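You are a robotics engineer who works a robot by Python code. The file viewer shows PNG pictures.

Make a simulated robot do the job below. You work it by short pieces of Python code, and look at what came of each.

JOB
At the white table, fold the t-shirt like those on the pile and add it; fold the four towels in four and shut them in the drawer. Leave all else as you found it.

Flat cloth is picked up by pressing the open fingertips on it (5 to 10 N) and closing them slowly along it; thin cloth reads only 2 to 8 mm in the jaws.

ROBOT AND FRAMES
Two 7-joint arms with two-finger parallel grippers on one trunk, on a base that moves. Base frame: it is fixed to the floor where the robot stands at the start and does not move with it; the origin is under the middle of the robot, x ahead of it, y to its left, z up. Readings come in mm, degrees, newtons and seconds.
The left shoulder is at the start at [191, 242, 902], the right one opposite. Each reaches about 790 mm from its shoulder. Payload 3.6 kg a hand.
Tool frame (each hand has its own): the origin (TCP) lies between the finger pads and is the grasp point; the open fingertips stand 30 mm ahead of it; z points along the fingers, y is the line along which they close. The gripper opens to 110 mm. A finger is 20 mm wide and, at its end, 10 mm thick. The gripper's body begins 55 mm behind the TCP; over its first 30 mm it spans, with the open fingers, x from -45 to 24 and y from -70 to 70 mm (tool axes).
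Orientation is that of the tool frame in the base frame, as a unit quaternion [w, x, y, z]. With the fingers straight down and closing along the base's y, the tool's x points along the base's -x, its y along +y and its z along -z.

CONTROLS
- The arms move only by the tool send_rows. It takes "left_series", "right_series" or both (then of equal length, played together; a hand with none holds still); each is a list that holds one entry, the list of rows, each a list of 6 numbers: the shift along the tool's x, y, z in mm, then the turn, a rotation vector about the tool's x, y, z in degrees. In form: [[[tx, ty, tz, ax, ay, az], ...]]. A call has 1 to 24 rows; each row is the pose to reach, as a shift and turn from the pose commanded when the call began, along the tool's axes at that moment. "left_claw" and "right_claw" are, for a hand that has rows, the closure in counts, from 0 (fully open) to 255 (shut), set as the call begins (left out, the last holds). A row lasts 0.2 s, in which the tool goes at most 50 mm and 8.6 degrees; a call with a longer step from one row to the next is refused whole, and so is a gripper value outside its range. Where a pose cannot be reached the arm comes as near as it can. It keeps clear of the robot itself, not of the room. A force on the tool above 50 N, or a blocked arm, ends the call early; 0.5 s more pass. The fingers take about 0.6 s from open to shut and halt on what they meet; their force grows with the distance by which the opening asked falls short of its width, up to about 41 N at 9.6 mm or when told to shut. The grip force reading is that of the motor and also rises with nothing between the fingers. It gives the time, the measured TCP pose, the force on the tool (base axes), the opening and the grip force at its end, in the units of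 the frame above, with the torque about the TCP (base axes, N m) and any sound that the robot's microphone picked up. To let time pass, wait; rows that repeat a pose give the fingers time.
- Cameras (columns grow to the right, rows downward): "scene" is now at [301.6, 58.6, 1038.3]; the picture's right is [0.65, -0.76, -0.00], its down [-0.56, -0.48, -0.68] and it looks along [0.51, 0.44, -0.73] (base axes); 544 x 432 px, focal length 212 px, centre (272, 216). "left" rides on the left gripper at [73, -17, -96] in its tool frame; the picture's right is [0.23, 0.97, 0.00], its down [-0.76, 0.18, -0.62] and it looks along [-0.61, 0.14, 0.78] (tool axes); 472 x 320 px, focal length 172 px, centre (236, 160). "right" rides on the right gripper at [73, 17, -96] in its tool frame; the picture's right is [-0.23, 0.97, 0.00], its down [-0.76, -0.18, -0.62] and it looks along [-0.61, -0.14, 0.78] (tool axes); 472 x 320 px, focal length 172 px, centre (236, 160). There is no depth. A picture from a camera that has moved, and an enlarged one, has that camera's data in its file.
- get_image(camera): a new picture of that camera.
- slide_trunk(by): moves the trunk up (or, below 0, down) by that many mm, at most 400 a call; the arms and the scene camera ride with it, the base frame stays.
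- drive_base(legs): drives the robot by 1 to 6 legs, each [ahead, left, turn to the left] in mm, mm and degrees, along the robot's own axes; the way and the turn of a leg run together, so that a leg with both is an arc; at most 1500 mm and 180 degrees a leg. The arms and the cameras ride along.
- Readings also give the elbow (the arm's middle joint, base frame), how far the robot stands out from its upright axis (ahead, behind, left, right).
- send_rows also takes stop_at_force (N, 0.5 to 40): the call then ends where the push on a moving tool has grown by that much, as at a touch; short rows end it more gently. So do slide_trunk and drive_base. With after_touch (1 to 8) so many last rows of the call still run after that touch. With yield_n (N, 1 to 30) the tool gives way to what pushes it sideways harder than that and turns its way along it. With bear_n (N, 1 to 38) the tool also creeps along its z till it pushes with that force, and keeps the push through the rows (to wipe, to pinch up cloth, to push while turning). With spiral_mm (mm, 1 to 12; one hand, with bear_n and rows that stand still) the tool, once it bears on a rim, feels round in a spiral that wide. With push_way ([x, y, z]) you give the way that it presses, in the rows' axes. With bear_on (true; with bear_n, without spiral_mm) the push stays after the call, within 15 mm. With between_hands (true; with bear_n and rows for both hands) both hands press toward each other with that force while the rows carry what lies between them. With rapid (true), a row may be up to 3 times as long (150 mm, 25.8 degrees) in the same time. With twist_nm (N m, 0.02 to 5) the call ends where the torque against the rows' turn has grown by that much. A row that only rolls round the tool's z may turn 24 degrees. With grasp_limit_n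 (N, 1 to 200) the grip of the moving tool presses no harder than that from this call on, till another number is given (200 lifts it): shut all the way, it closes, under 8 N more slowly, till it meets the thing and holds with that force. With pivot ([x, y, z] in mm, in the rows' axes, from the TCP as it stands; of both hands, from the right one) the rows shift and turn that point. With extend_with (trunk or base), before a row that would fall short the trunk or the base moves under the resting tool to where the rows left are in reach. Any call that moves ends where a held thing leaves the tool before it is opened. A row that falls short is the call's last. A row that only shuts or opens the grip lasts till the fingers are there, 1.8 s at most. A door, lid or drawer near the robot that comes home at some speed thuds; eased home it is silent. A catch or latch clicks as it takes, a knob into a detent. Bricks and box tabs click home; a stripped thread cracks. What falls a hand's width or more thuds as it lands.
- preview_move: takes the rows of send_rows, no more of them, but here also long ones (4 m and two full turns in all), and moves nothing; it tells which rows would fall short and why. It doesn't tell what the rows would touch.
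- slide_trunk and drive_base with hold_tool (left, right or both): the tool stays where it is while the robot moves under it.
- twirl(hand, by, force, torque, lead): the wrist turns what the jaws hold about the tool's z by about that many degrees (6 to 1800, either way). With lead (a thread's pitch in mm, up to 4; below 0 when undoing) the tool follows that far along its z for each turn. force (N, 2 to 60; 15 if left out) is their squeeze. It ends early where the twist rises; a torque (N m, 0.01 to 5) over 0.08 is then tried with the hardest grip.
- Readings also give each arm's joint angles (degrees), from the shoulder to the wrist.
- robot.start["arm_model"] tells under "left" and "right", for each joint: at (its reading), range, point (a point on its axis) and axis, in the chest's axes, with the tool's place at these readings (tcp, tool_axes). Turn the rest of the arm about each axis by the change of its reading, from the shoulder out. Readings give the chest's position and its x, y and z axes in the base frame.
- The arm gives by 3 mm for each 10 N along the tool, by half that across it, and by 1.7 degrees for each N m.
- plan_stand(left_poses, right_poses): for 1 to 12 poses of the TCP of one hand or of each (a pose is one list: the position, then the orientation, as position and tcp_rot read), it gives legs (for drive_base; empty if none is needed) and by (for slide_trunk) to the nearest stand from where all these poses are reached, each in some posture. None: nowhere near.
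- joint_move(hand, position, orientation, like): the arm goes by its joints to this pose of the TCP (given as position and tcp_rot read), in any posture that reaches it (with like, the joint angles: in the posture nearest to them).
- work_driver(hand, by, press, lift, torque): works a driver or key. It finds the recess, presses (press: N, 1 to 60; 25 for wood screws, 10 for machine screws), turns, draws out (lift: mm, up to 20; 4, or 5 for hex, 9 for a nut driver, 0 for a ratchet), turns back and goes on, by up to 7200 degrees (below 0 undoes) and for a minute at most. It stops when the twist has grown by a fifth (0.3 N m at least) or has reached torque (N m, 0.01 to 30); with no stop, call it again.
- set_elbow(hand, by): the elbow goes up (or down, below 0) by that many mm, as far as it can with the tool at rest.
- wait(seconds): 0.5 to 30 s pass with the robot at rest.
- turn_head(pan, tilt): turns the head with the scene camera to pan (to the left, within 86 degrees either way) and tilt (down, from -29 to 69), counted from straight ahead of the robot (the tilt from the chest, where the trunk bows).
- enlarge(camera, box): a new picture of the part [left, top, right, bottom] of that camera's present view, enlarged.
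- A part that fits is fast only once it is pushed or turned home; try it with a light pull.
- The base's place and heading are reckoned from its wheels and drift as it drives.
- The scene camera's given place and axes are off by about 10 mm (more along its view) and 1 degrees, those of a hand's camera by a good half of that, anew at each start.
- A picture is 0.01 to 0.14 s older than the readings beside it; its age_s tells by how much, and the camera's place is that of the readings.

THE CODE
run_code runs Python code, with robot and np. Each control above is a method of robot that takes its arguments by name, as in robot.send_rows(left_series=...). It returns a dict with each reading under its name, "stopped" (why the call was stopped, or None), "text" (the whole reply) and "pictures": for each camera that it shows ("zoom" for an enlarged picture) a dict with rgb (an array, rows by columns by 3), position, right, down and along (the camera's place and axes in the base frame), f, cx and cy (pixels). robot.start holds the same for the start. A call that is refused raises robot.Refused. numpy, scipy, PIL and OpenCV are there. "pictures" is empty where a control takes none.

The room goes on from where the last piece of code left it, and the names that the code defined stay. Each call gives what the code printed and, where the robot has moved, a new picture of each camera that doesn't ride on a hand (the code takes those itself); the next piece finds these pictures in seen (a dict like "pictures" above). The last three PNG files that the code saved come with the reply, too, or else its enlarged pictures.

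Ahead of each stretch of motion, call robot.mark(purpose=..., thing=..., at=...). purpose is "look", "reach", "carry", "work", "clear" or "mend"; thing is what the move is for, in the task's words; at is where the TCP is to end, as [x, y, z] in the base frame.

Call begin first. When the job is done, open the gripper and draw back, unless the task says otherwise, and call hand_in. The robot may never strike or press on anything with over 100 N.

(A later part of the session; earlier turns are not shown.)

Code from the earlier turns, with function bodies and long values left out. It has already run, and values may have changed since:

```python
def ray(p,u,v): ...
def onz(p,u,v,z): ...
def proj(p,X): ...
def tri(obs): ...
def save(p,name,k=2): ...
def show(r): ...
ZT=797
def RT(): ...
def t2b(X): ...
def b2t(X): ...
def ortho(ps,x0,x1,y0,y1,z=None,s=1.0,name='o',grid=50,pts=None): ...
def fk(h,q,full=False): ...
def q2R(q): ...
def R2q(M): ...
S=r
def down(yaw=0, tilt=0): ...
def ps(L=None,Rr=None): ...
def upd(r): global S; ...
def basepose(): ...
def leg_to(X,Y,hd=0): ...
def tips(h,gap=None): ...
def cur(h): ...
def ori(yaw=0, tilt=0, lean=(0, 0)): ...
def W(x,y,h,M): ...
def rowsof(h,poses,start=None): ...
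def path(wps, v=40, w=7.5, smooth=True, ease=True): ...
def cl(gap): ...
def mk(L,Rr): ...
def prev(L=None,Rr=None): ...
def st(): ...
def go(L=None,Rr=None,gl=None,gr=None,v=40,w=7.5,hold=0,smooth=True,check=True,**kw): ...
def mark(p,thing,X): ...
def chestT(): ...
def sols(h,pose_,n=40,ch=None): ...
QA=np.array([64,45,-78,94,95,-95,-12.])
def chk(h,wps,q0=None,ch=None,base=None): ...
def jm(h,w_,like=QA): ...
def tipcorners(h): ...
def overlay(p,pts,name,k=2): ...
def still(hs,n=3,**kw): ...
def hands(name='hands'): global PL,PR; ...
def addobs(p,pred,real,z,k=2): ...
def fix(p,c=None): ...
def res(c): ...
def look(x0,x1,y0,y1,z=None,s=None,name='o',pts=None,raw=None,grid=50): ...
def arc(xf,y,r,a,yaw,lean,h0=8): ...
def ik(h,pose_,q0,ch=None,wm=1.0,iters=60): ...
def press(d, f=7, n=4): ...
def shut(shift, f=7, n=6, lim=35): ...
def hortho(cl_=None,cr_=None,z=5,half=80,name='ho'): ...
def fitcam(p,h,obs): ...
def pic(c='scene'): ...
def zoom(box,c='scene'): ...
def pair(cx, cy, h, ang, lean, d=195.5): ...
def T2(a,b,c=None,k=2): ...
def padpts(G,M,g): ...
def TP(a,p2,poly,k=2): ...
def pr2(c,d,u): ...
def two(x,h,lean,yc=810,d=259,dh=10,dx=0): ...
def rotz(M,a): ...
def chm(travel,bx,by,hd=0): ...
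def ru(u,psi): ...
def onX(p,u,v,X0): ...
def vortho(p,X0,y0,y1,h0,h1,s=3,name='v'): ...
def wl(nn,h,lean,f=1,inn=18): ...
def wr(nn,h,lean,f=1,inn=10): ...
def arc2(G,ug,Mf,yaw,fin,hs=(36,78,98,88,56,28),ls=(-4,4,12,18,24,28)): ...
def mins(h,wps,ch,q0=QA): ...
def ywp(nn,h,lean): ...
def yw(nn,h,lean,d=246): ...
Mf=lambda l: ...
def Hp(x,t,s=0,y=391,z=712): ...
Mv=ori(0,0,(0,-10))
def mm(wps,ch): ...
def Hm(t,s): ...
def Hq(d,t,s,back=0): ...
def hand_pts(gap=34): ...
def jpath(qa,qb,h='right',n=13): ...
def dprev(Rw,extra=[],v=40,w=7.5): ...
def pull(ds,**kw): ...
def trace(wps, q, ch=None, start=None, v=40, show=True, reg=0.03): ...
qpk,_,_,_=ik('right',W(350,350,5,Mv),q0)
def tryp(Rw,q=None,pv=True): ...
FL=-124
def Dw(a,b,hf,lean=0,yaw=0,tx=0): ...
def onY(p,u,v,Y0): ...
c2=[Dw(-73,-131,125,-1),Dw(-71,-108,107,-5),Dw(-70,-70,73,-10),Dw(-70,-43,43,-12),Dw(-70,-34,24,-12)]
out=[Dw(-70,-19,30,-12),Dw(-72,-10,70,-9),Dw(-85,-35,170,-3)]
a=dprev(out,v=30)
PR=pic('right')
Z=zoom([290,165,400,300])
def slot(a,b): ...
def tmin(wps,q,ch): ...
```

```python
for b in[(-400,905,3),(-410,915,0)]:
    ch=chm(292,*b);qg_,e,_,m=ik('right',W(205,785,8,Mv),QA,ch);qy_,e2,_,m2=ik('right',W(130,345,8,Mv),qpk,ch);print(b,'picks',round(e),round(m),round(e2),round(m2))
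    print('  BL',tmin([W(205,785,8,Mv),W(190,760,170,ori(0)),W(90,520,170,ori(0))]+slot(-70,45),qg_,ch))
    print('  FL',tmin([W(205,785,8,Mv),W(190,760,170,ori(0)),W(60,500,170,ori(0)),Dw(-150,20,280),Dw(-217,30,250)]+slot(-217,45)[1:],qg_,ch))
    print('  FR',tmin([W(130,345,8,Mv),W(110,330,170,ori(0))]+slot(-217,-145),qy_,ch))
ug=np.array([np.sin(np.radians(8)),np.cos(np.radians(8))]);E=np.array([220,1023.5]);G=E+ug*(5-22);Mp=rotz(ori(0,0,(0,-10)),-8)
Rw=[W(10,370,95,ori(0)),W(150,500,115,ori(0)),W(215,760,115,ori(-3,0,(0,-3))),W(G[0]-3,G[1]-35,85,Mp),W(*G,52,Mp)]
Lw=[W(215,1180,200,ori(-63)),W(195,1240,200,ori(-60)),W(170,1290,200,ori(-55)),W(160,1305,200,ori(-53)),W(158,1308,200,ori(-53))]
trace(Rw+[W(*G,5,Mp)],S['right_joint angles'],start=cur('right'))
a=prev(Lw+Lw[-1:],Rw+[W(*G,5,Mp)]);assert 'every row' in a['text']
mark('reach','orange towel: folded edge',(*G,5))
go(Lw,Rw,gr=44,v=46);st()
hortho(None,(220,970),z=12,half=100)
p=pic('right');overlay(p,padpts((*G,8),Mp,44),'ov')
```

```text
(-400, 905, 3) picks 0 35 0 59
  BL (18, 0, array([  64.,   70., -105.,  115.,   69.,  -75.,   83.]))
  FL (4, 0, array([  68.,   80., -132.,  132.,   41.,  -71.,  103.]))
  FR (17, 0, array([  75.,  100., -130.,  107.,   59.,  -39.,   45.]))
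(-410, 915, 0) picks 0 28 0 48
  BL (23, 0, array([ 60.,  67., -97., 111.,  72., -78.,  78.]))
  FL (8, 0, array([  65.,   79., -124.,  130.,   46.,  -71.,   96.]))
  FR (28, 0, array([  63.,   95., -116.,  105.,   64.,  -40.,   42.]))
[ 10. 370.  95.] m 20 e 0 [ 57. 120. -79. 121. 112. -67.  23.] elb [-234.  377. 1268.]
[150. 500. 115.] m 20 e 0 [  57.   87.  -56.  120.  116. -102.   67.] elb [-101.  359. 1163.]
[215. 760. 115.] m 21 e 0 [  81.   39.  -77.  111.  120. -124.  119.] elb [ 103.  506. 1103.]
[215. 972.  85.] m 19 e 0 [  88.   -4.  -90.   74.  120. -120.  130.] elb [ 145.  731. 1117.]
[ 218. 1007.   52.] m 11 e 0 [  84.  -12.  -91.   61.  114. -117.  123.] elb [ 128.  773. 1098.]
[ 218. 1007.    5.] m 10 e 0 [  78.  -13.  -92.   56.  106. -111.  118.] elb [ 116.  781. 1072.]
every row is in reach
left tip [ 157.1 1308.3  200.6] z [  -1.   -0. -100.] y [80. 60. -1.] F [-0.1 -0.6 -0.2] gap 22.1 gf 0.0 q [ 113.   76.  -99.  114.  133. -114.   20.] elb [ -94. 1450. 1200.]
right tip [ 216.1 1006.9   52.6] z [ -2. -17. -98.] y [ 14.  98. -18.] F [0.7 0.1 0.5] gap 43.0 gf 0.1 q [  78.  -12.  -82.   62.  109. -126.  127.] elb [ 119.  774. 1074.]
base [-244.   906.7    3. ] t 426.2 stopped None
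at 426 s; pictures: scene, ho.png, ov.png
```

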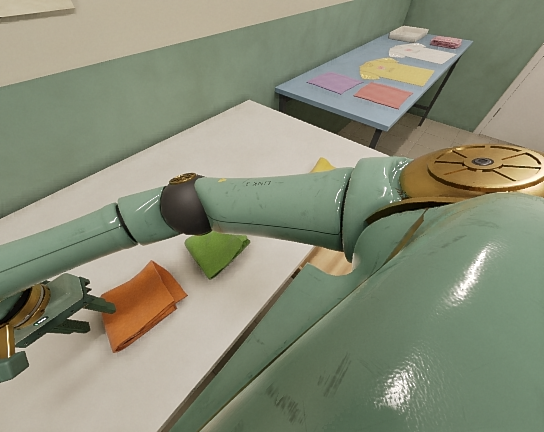

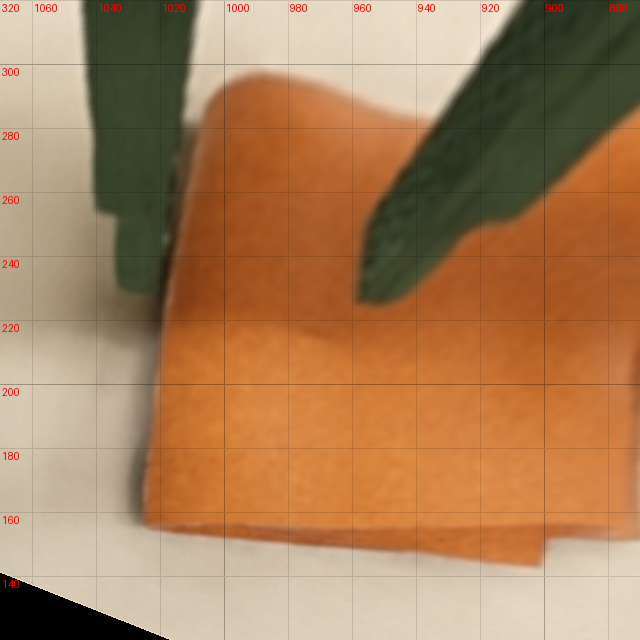

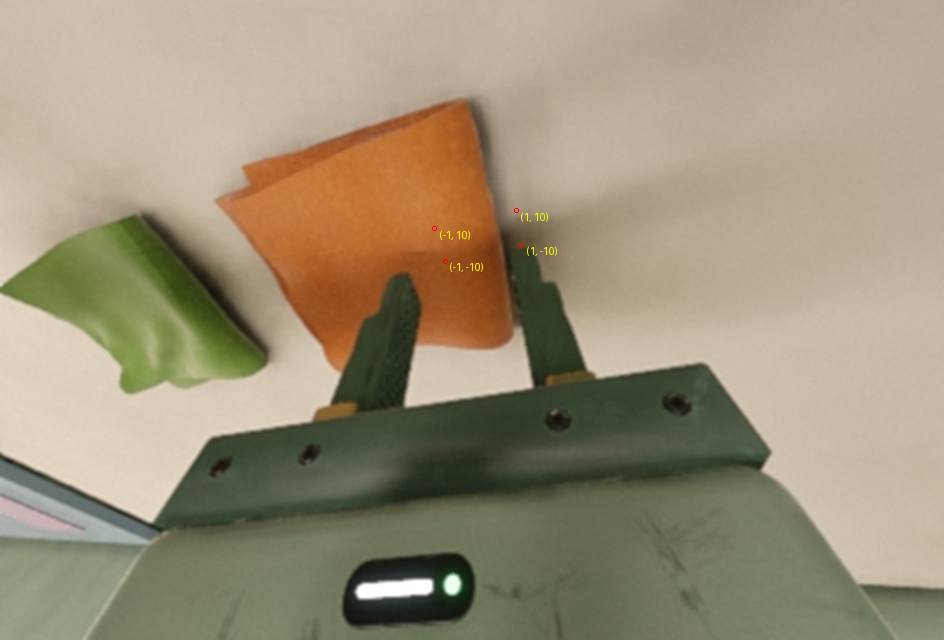

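```python
E=np.array([224,1018.]);G=E+ug*(4-22)
go(None,W(*G,13,Mp),v=32)
press({'right':W(*G,8,Mp)},7,3);print(cur('right')[0]-[0,0,ZT],S['right_wrist_force'])
shut({'right':tuple(-ug*12)},7,lim=30);print(cur('right')[0]-[0,0,ZT],S['right_finger_gap'])
assert S['right_finger_gap']>8
lift=[W(218,975,62,rotz(ori(0,0,(0,-8)),-8)),W(213,945,135,rotz(ori(0,0,(0,-3)),-6)),W(205,860,185,ori(-3)),W(195,700,190,ori(0))]
a=dprev(lift);assert 'every row' in a['text']
mark('carry','orange towel to the drawer',Dw(-70,148,24)[0]-[0,0,ZT])
go(None,lift,v=30);st()
p=pic();c=proj(p,t2b(cur('right')[0]-[0,0,40]));ZS=zoom([int(c[0]-70),int(max(0,c[1]-60)),int(c[0]+70),int(c[1]+60)]);save(ZS,'z',2)
PR=pic('right');save(PR,'r')
```

```text
[ 221.8 1000.5    8.7] [-0.5, 0.4, 5.6]
[220.1 989.5  11.1] 14.0
every row is in reach
left tip [ 157.1 1307.8  200.6] z [  -0.    0. -100.] y [80. 60. -0.] F [-0.2 -0.4 -0.2] gap 22.1 gf 0.0 q [ 113.   76.  -99.  114.  133. -114.   20.] elb [ -93. 1450. 1200.]
right tip [194.6 698.5 187. ] z [  -0.    0. -100.] y [  0. 100.   0.] F [ 0.1  0.2 -0.2] gap 11.0 gf 26.4 q [  83.   52.  -66.  120.  136. -132.  117.] elb [  65.  449. 1132.]
base [-244.   906.7    3. ] t 432.7 stopped None
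at 433 s; pictures: scene, z.png, r.png
```

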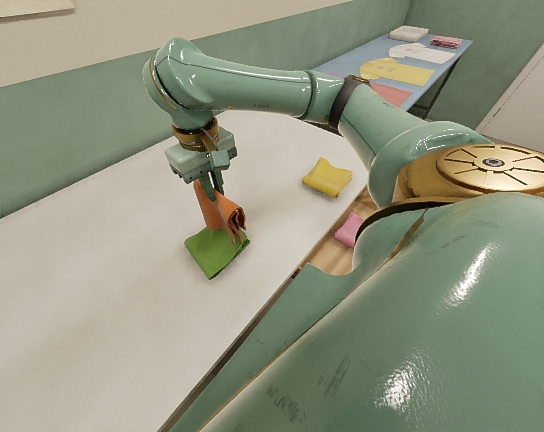

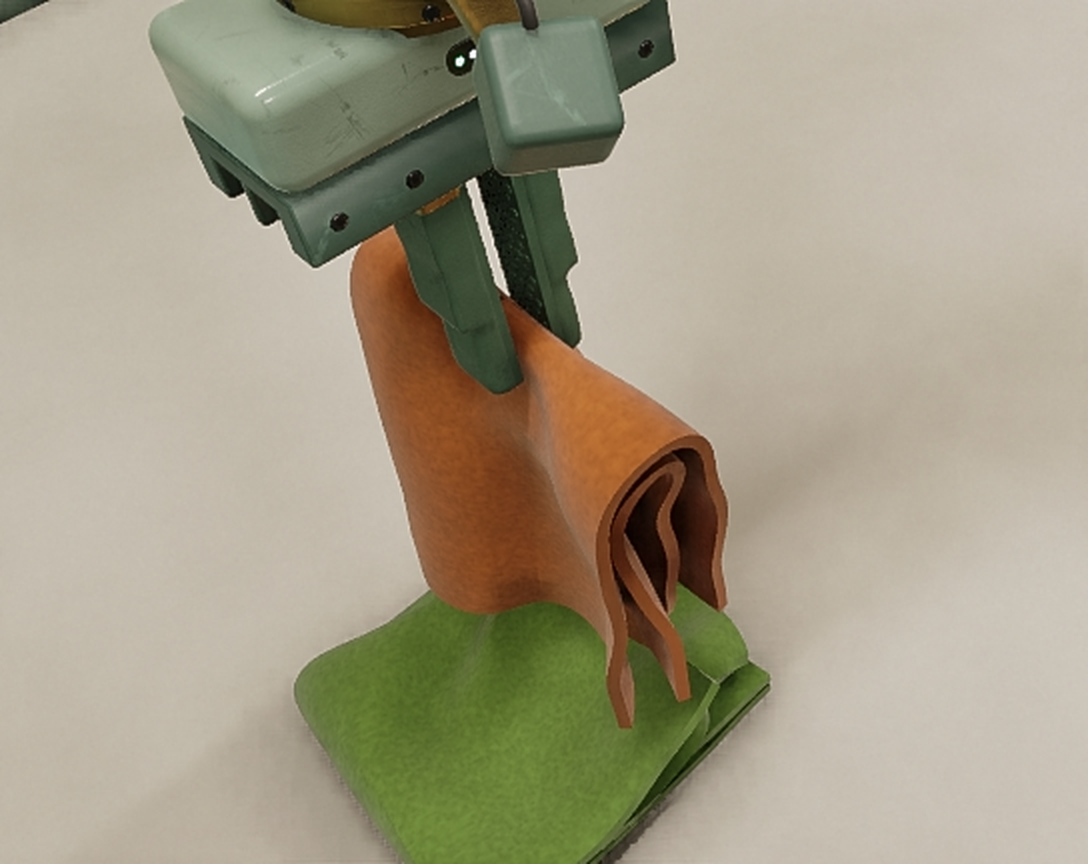

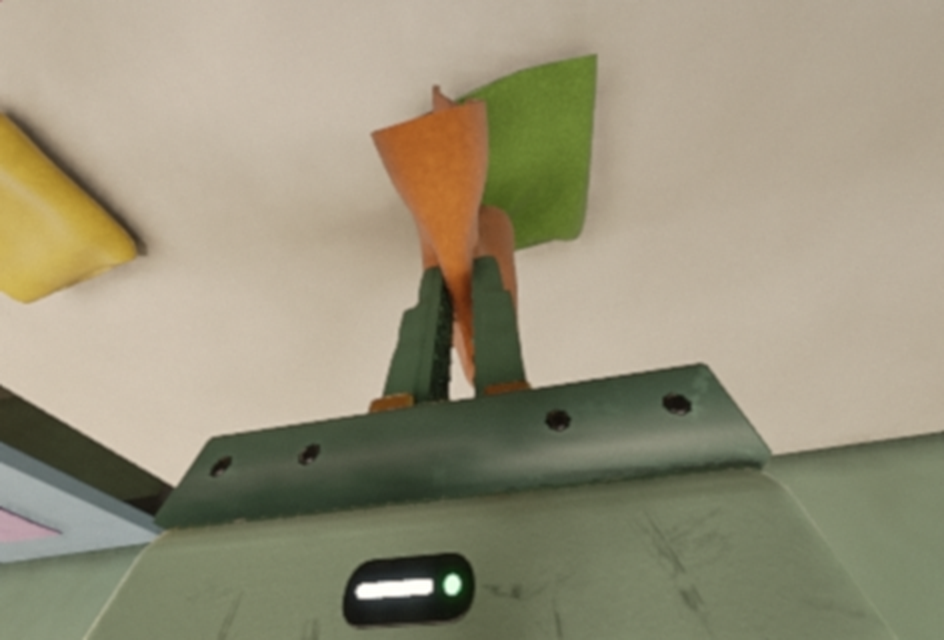

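```python
upd(robot.drive_base(legs=[leg_to(-410,913,0)]));st()
c1=[Dw(-20,150,312),Dw(-95,55,300),Dw(-98,40,215),Dw(-78,38,152)]
c2=[Dw(-73,42,136,0),Dw(-71,70,121,-3),Dw(-70,104,99,-5),Dw(-70,142,62,-6),Dw(-70,163,23,-5)]
trace(c1+c2,S['right_joint angles'],start=cur('right'))
a=dprev(c1,c2,v=45);assert 'every row' in a['text']
go(None,c1,v=34);st()
PR=pic('right');save(PR,'r');p=pic();save(p,'s')
hortho(None,(-60,440),z=FL,half=200)
prev(None,c2);
```

```text
left tip [  10.6 1292.5  201. ] z [  -0.    0. -100.] y [83. 56. -0.] F [-0.2 -0.6 -0.4] gap 22.1 gf 0.1 q [ 113.   76.  -99.  114.  133. -114.   20.] elb [-231. 1449. 1200.]
right tip [ 13.3 681.8 187.2] z [  -0.    0. -100.] y [  6. 100.   0.] F [ 0.3  0.  -0.3] gap 11.0 gf 26.5 q [  83.   52.  -66.  120.  136. -132.  117.] elb [-130.  441. 1132.]
base [-408.3  912.9   -0.1] t 437.2 stopped None
[-13. 541. 188.] m 23 e 0 [  76.   76.  -60.  120.  133. -124.   83.] elb [-243.  373. 1155.]
[-84. 443. 176.] m 21 e 0 [  73.  100.  -64.  122.  127. -106.   54.] elb [-361.  358. 1203.]
[-87. 428.  91.] m 22 e 0 [ 68.  99. -76. 119. 111. -87.  44.] elb [-354.  357. 1195.]
[-66. 427.  28.] m 27 e 0 [ 64.  91. -81. 111. 102. -77.  41.] elb [-319.  358. 1169.]
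[-62. 431.  12.] m 35 e 0 [ 63.  89. -82. 109. 100. -75.  41.] elb [-309.  359. 1161.]
[-61. 459.  -3.] m 31 e 0 [ 62.  85. -83. 113.  93. -77.  52.] elb [-294.  362. 1148.]
[-61. 493. -25.] m 28 e 0 [ 60.  80. -85. 116.  86. -79.  62.] elb [-273.  368. 1128.]
[-63. 531. -62.] m 28 e 0 [ 57.  72. -87. 115.  79. -80.  71.] elb [-247.  382. 1097.]
[ -63.  552. -101.] m 31 e 0 [ 53.  66. -88. 110.  74. -76.  73.] elb [-233.  395. 1072.]
every row is in reach
left tip [  11.5 1292.1  200.8] z [  -0.    0. -100.] y [83. 56. -0.] F [-0.  -0.4 -0.2] gap 22.1 gf 0.0 q [ 113.   76.  -99.  114.  133. -114.   20.] elb [-231. 1449. 1200.]
right tip [-64.8 427.1  27.6] z [  -0.    0. -100.] y [ -4. 100.   0.] F [ 0.5 -0.  -0.3] gap 11.0 gf 26.8 q [ 56.  91. -73. 111. 103. -77.  41.] elb [-317.  358. 1169.]
base [-408.3  912.9   -0.1] t 441.7 stopped None
every row is in reach
at 443 s; pictures: scene, r.png, s.png, ho.png
```

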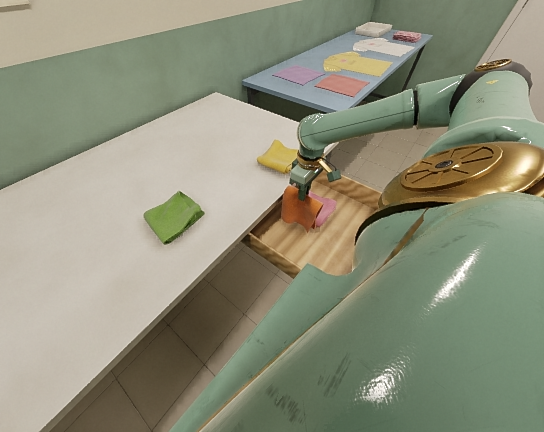

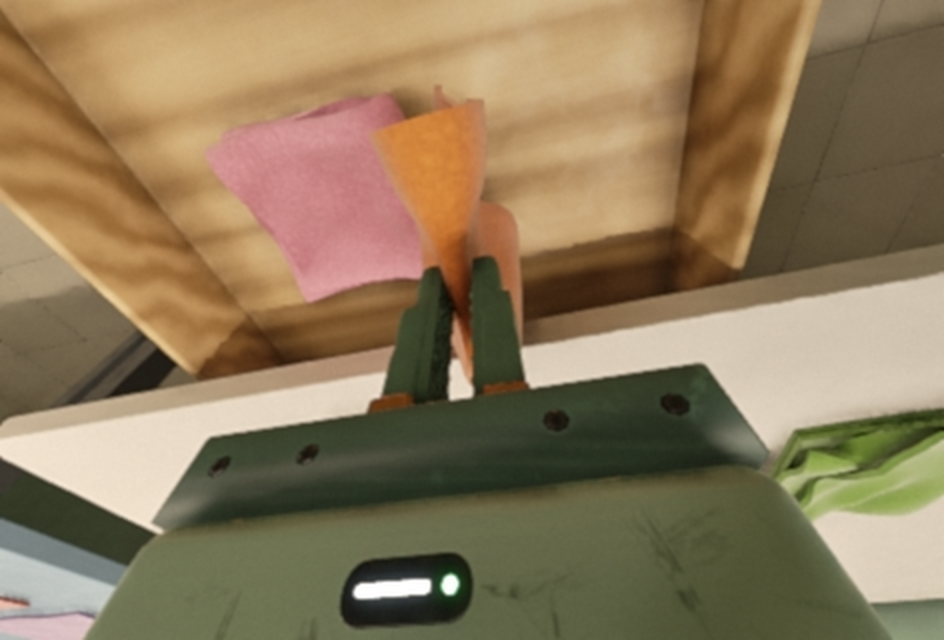

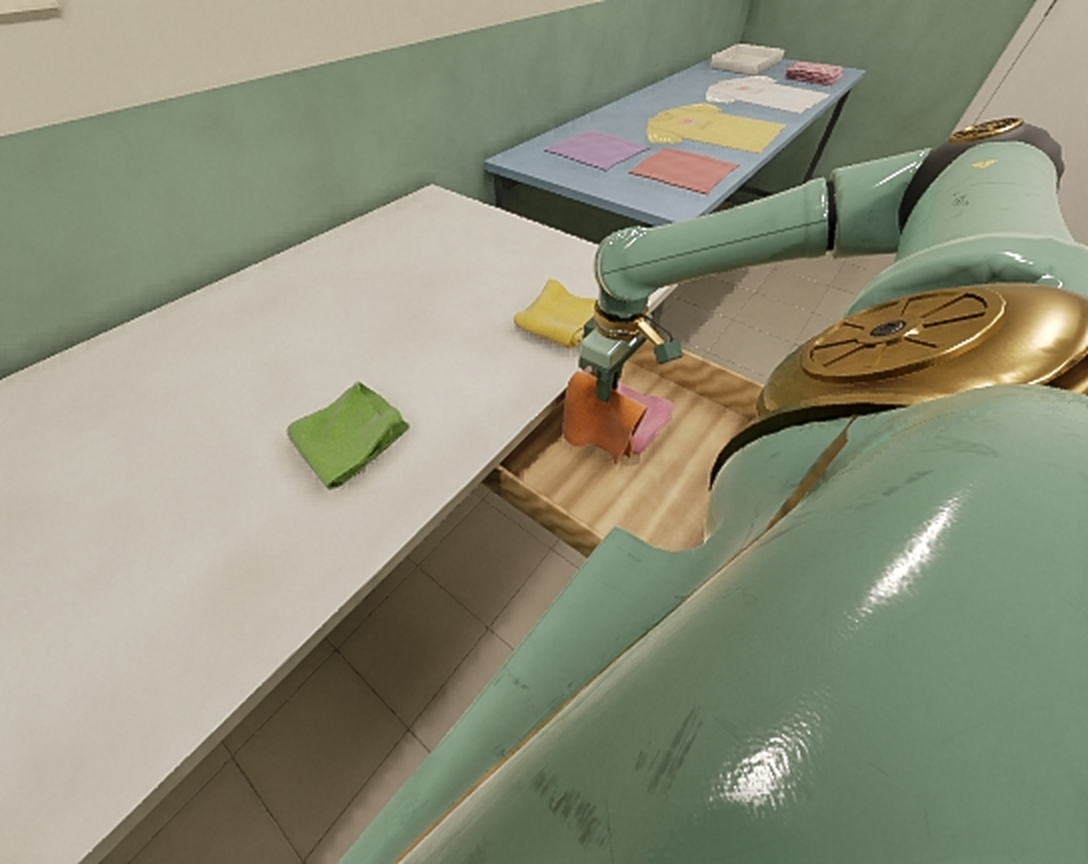

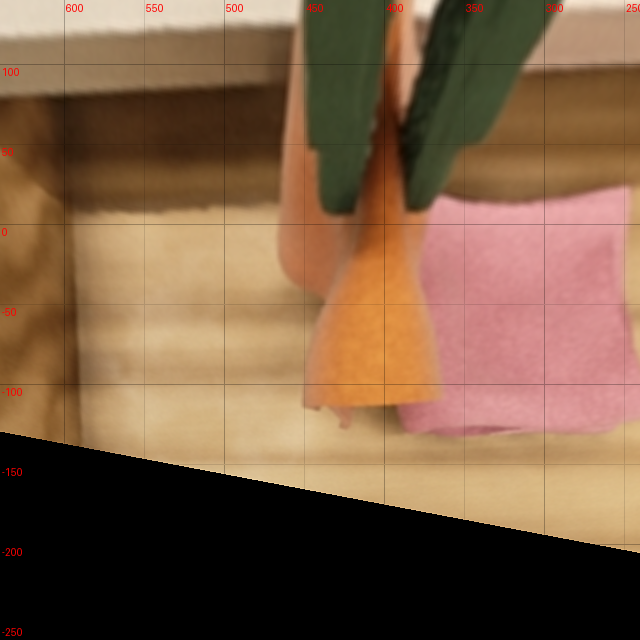

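```python
Z=zoom([265,170,355,250]);save(Z,'z0',1.5)
c2=[Dw(-75,42,136,0),Dw(-73,70,121,-3),Dw(-72,104,99,-5),Dw(-71,142,62,-6),Dw(-71,162,23,-5)]
go(None,c2,v=24);st()
PR=pic('right');save(PR,'r');Z=zoom([235,165,365,280]);save(Z,'z',1.5)
```

```text
left tip [  11.4 1292.2  200.8] z [  -0.    0. -100.] y [83. 56. -0.] F [ 0.1 -0.3 -0.3] gap 22.1 gf 0.0 q [ 113.   76.  -99.  114.  133. -114.   20.] elb [-231. 1449. 1200.]
right tip [ -64.3  550.7 -100.9] z [   1.   -9. -100.] y [ -3. 100.  -9.] F [0.5 0.6 0.9] gap 10.8 gf 26.0 q [ 46.  66. -79. 110.  73. -79.  72.] elb [-244.  395. 1062.]
base [-408.3  912.9   -0.1] t 445.2 stopped None
at 445 s; pictures: scene, z0.png, r.png, z.png
```

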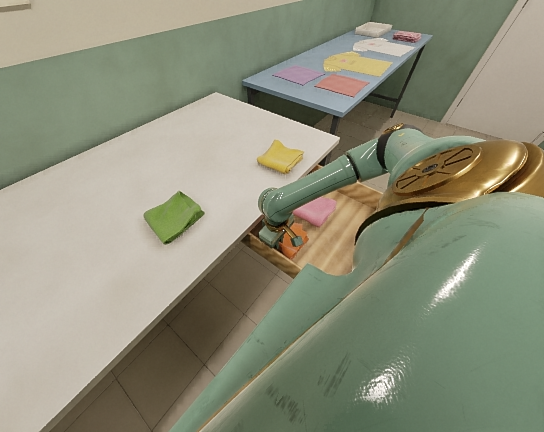

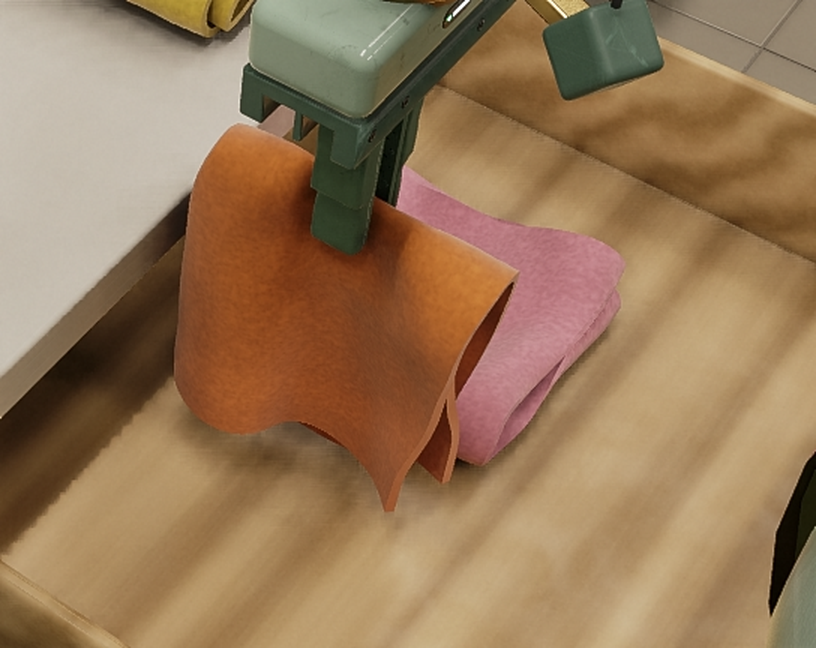

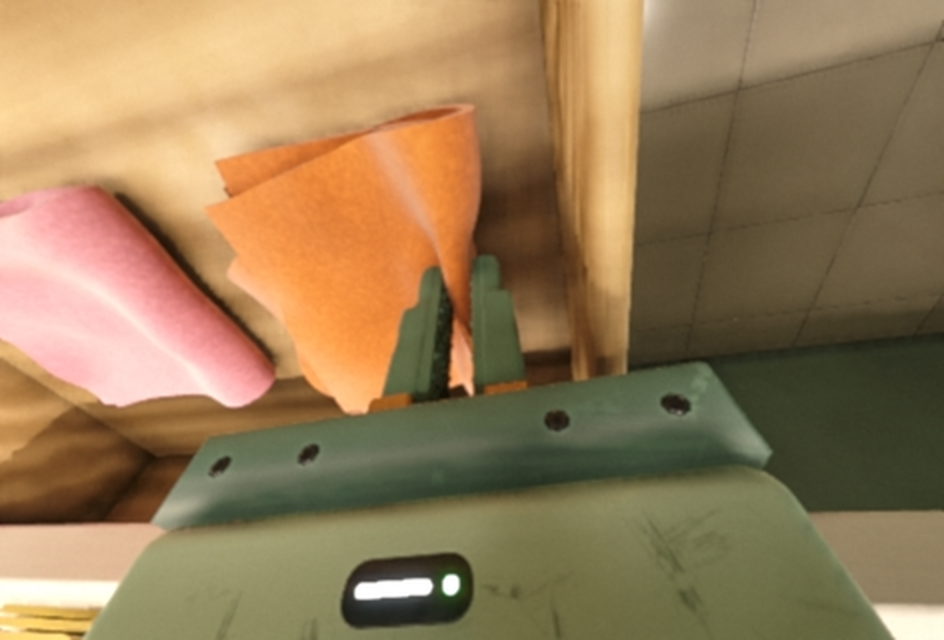

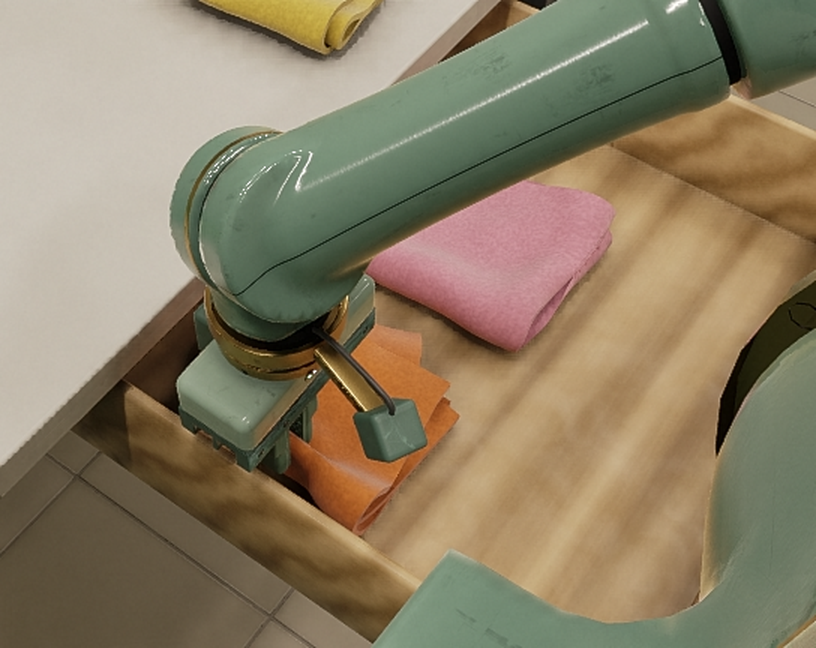

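```python
out=[Dw(-71,169,65,-5),Dw(-70,180,150,-3),W(-15,640,90,ori(-2,0,(0,-3))),W(90,725,100,ori(-3,0,(0,-6)))]
a=dprev(out,v=36);assert 'every row' in a['text']
mark('clear','orange towel',out[1][0]-[0,0,ZT])
upd(robot.send_rows(right_series=[rowsof('right',[Dw(-71,165,24,-5),Dw(-71,167,27,-5)])],right_claw=cl(32)))
go(None,out,v=36);st()
Z=zoom([245,175,355,270]);save(Z,'z',2)
look(-320,60,160,620,z=ZT+FL+14,name='o')
look(100,320,620,840,z=ZT+14,name='o2')
```

```text
every row is in reach
left tip [  11.5 1292.2  200.8] z [  -0.    0. -100.] y [83. 56. -0.] F [ 0.  -0.3  0. ] gap 22.1 gf 0.0 q [ 113.   76.  -99.  114.  133. -114.   20.] elb [-231. 1449. 1201.]
right tip [ 89.9 724.6 101.5] z [  0. -10. -99.] y [  6.  99. -10.] F [ 0.3  0.4 -0.1] gap 32.0 gf 0.1 q [  83.   36.  -79.   98.  116. -121.  105.] elb [ -77.  510. 1110.]
base [-408.3  912.9   -0.1] t 448.9 stopped None
at 449 s; pictures: scene, z.png, o.png, o2.png
```

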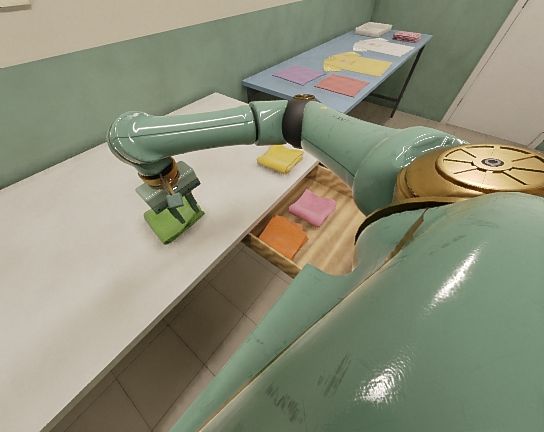

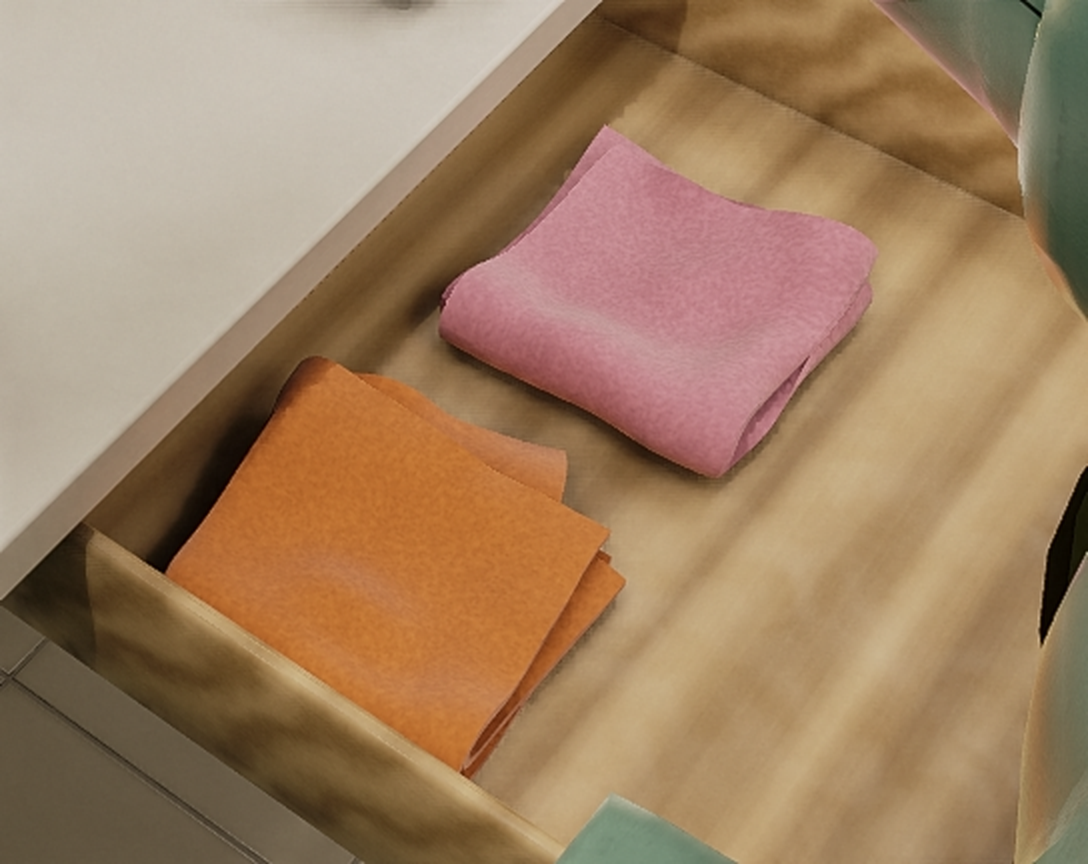

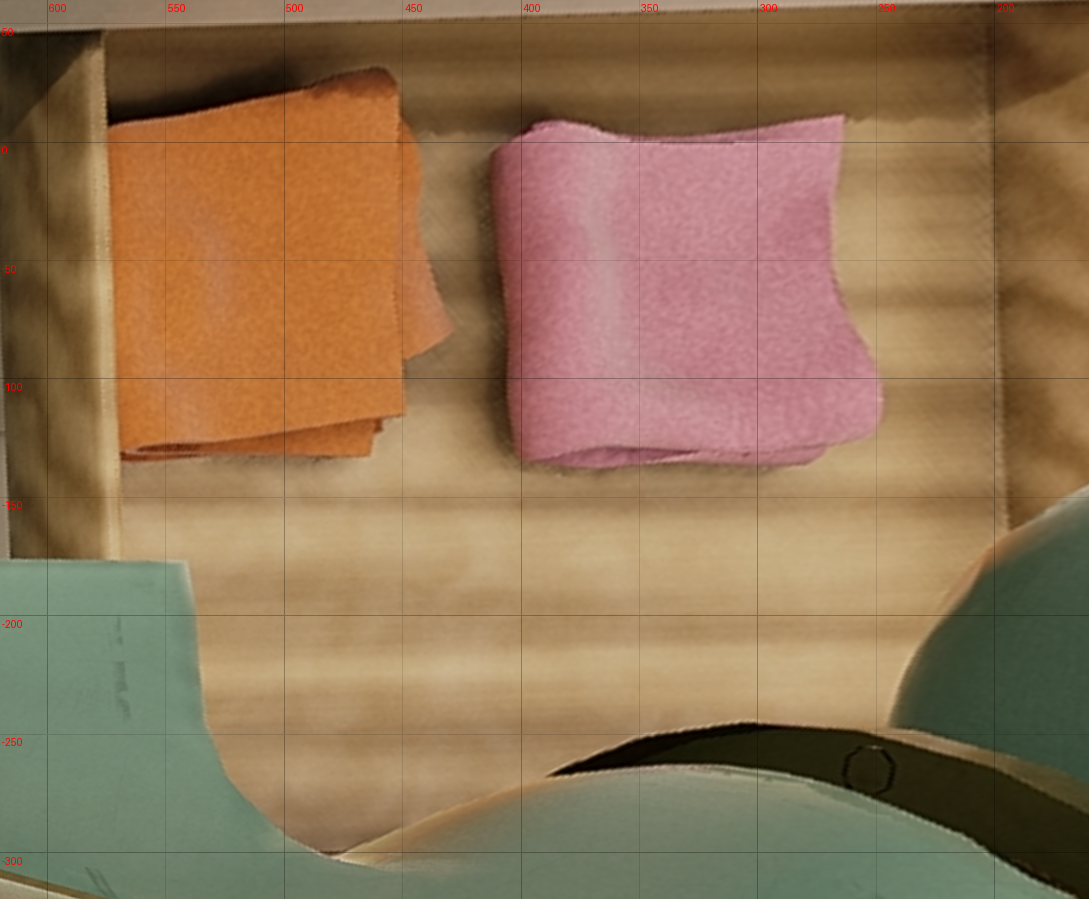

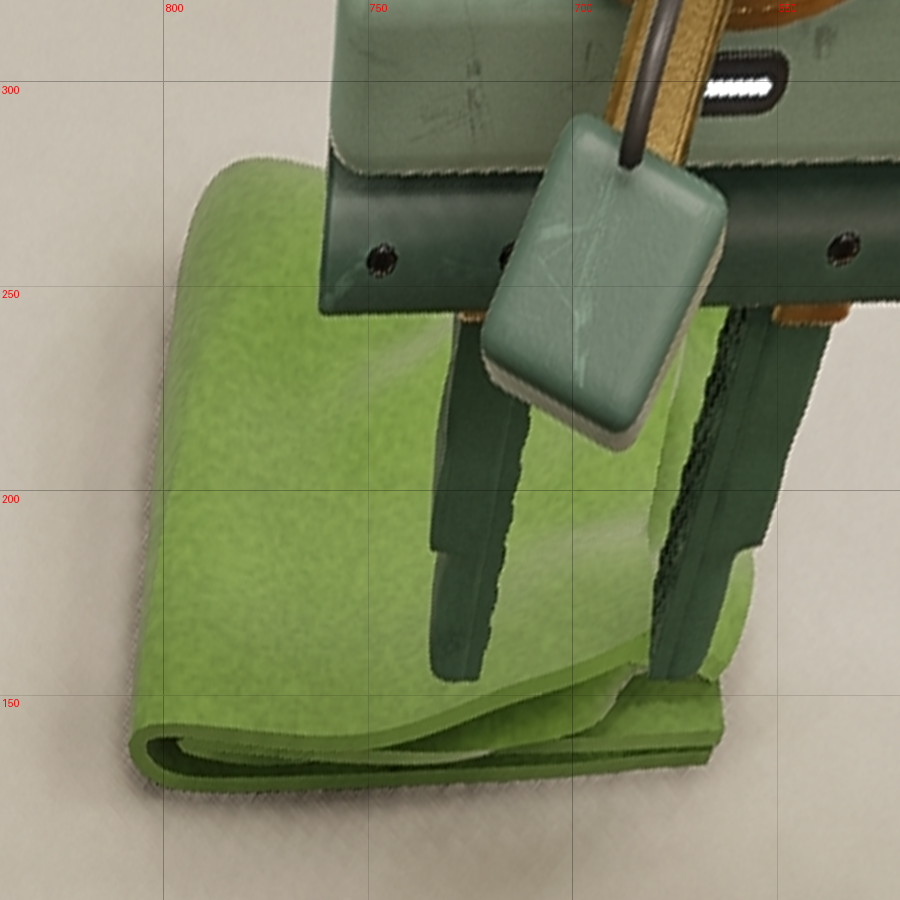

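```python
ug=np.array([np.sin(np.radians(4)),np.cos(np.radians(4))]);E=np.array([194,801.]);G=E+ug*(4-24);Mp=rotz(ori(0,0,(0,-9)),-4)
Rw=[W(G[0]-20,G[1]-12,80,Mp),W(*G,52,Mp)]
a=dprev(Rw,[W(*G,5,Mp)]);assert 'every row' in a['text']
mark('reach','green towel: folded edge',(*G,5))
go(None,Rw,gr=48,v=42);st()
hortho(None,(205,740),z=12,half=100)
p=pic('right');overlay(p,padpts((*G,8),Mp,48),'ov')
```

```text
every row is in reach
left tip [  11.6 1292.2  200.7] z [  -0.    0. -100.] y [83. 56. -0.] F [-0.2 -0.3 -0.3] gap 22.1 gf 0.1 q [ 113.   76.  -99.  114.  133. -114.   20.] elb [-231. 1449. 1200.]
right tip [191.7 781.8  51.2] z [ -1. -16. -99.] y [  7.  99. -16.] F [ 0.1 -0.2  0.2] gap 47.8 gf 0.0 q [  81.   10.  -76.   54.  101. -116.   84.] elb [ -39.  645. 1088.]
base [-408.3  912.9   -0.1] t 450.3 stopped None
at 450 s; pictures: scene, ho.png, ov.png
```

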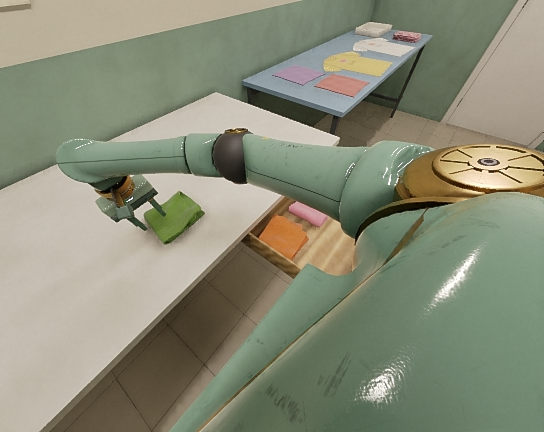

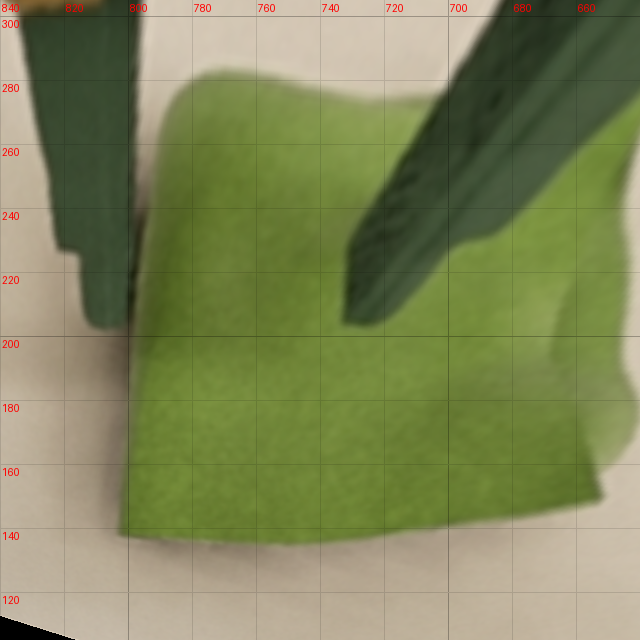

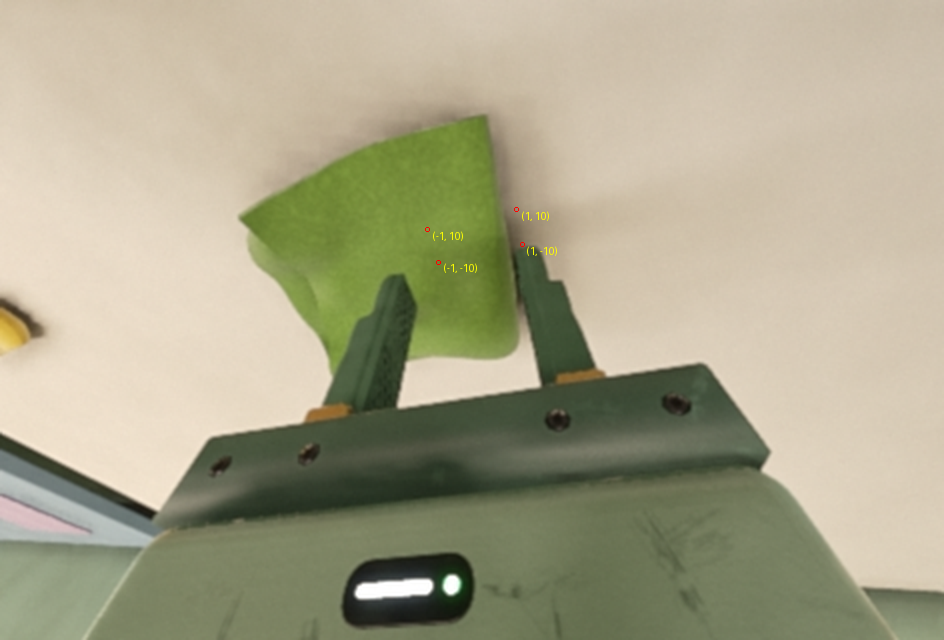

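```python
E=np.array([195,798.5]);G=E+ug*(4-24);Mp=rotz(ori(0,0,(0,-12)),-4)
go(None,W(*G,13,Mp),v=32)
press({'right':W(*G,8,Mp)},7,3);print(cur('right')[0]-[0,0,ZT],S['right_wrist_force'])
shut({'right':tuple(-ug*18)},7,lim=30);print(cur('right')[0]-[0,0,ZT],S['right_finger_gap'])
assert S['right_finger_gap']>8
lift=[W(191,748,62,rotz(ori(0,0,(0,-9)),-4)),W(184,722,135,rotz(ori(0,0,(0,-3)),-3)),W(120,640,180,ori(0))]
a=dprev(lift);assert 'every row' in a['text']
mark('carry','green towel to the drawer',Dw(-225,150,24)[0]-[0,0,ZT])
go(None,lift,v=30);st()
p=pic();c=proj(p,t2b(cur('right')[0]-[0,0,40]));ZS=zoom([int(c[0]-55),int(max(0,c[1]-45)),int(c[0]+55),int(c[1]+45)]);save(ZS,'z',2)
PR=pic('right');save(PR,'r')
```

```text
[193.8 778.2   7.9] [0.7, 1.7, 5.7]
[192.3 760.9  11.3] 10.8
every row is in reach
left tip [  11.7 1292.   200.7] z [  -0.    0. -100.] y [83. 56. -0.] F [ 0.1 -0.2 -0.2] gap 22.1 gf 0.0 q [ 113.   76.  -99.  114.  133. -114.   20.] elb [-231. 1449. 1200.]
right tip [119.1 639.2 176.4] z [   0.   -0. -100.] y [  1. 100.  -0.] F [ 0.6  0.3 -0.3] gap 8.7 gf 27.2 q [  87.   46.  -70.   93.  127. -127.   89.] elb [-105.  463. 1141.]
base [-408.3  912.9   -0.1] t 455.6 stopped None
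at 456 s; pictures: scene, z.png, r.png
```

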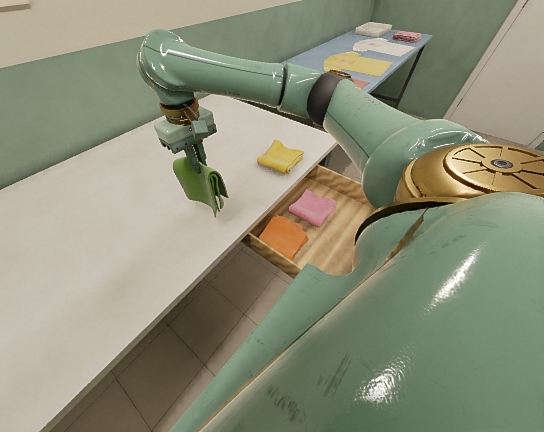

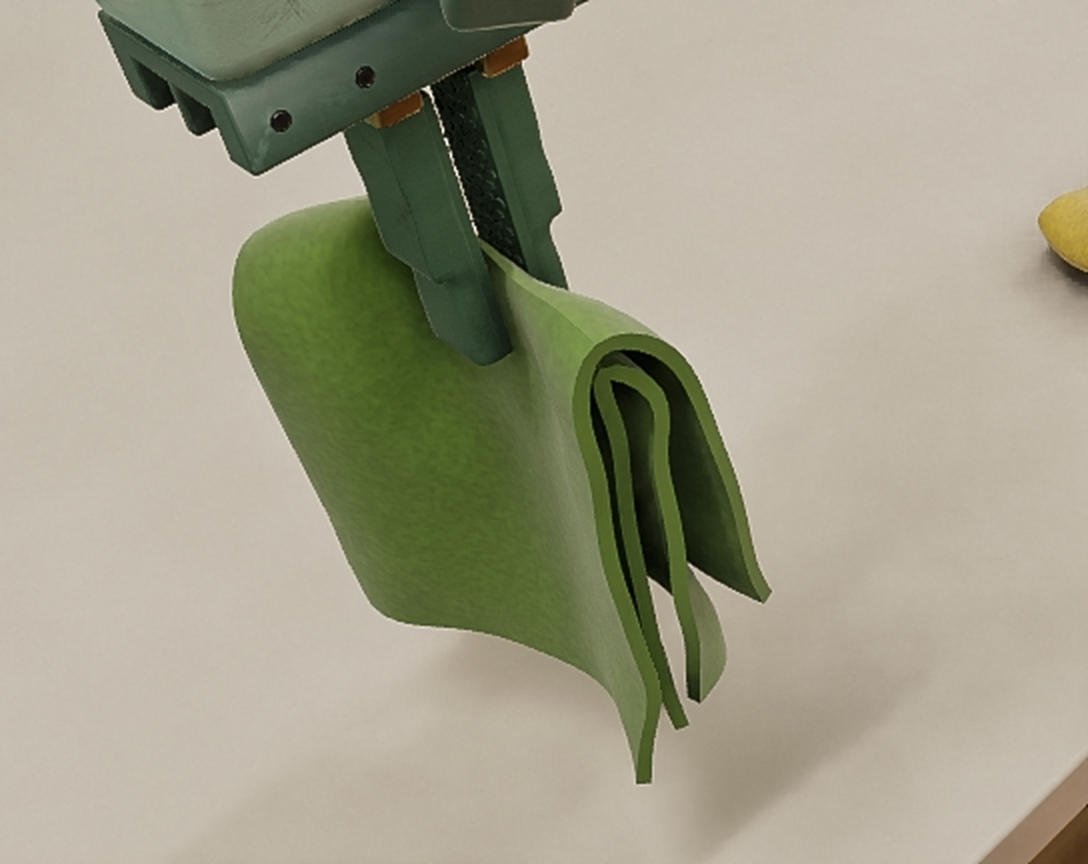

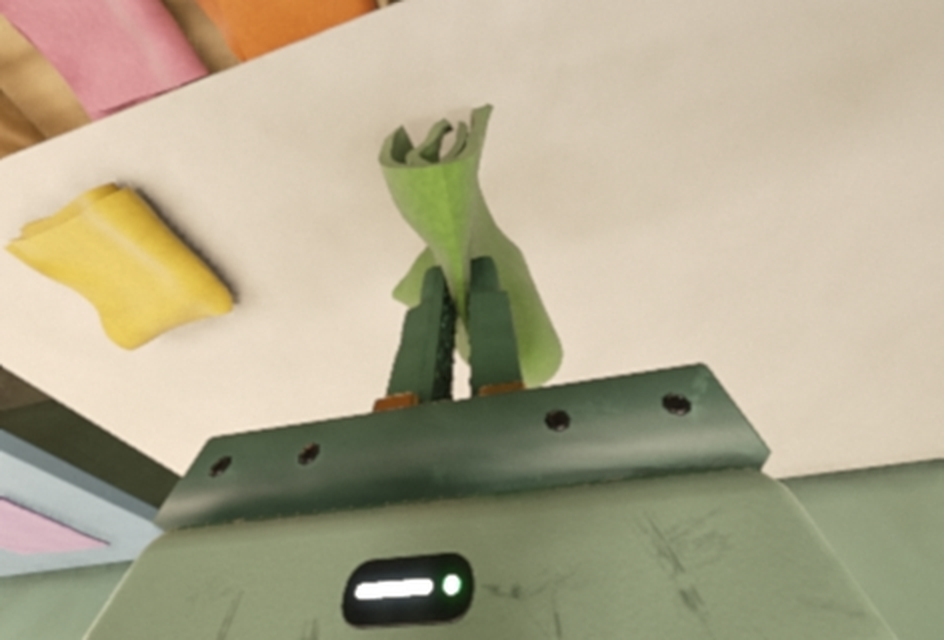

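```python
tp=cur('right')[0]-[0,0,ZT]
for nm,a,b in[('c1',(643,783),(489,107)),('c2',(682,727),(462,125)),('c3',(697,700),(447,122)),('c4',(766,600),(403,128)),('fold near',(630,338),(430,166))]:
    X,e=T2((ZS,*a),(PR,*b));print(nm,X-tp,e)
for uv in[(385,620),(236,270),(290,212)]: print(uv,onY(ZS,*uv,tp[1]+22)-tp)
```

```text
c1 [ -44.4   27.5 -131.5] [1.8 1.8]
c2 [ -39.3    7.6 -128.4] [1.3 1.3]
c3 [ -44.     0.9 -117.3] [2.9 2.9]
c4 [-51.7 -23.1 -89.3] [0.9 0.9]
fold near [-56.    3.2  26.4] [1.9 1.9]
(385, 620) [ 110.7   22.  -175.2]
(236, 270) [101.8  22.  -21.6]
(290, 212) [51.1 22.  22.5]
at 456 s; pictures: none, as the robot has not moved
```

```python
A_=-232
c1=[W(20,510,182,ori(1)),Dw(-130,25,292),Dw(-215,10,235),Dw(A_,12,150)]
c2=[Dw(A_,20,134,0),Dw(A_,55,120,-3),Dw(A_,92,98,-5),Dw(A_,130,60,-6),Dw(A_,152,23,-5)]
trace(c1+c2,S['right_joint angles'],start=cur('right'))
a=dprev(c1,c2,v=45);assert 'every row' in a['text']
go(None,c1,v=34);st()
PR=pic('right');save(PR,'r');Z=zoom([255,180,375,280]);save(Z,'z',2)
hortho(None,(-170,480),z=FL,half=160)
prev(None,c2);
```

```text
[ 20. 510. 182.] m 34 e 0 [  83.   75.  -68.  110.  130. -121.   74.] elb [-233.  375. 1161.]
[-118.  412.  168.] m 21 e 0 [  81.  108.  -75.  123.  126. -103.   45.] elb [-403.  365. 1206.]
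[-202.  393.  111.] m 15 e 0 [ 84. 123. -93. 129. 112. -87.  29.] elb [-479.  392. 1213.]
[-219.  395.   26.] m 15 e 0 [  86.  119. -112.  125.   94.  -70.   26.] elb [-465.  384. 1196.]
[-220.  403.   10.] m 19 e 0 [  85.  117. -115.  125.   90.  -66.   28.] elb [-456.  380. 1193.]
[-221.  438.   -4.] m 12 e 0 [  84.  113. -120.  132.   77.  -66.   43.] elb [-438.  373. 1189.]
[-223.  475.  -26.] m 9 e 0 [  81.  105. -125.  135.   64.  -66.   61.] elb [-398.  363. 1180.]
[-224.  513.  -64.] m 9 e 0 [  73.   91. -127.  135.   50.  -65.   82.] elb [-331.  358. 1154.]
[-225.  535. -101.] m 11 e 0 [  64.   81. -124.  130.   44.  -63.   91.] elb [-291.  365. 1125.]
every row is in reach
left tip [  11.5 1291.9  201. ] z [  -0.    0. -100.] y [83. 56. -0.] F [ 0.2 -0.3 -0.1] gap 22.1 gf 0.0 q [ 113.   76.  -99.  114.  133. -114.   20.] elb [-231. 1449. 1200.]
right tip [-217.8  393.9   25. ] z [  -0.   -0. -100.] y [ -5. 100.  -0.] F [0.7 0.1 0.1] gap 8.7 gf 28.0 q [  80.  118. -109.  125.   94.  -66.   25.] elb [-456.  381. 1207.]
base [-408.3  912.9   -0.1] t 460.9 stopped None
every row is in reach
at 462 s; pictures: scene, r.png, z.png, ho.png
```

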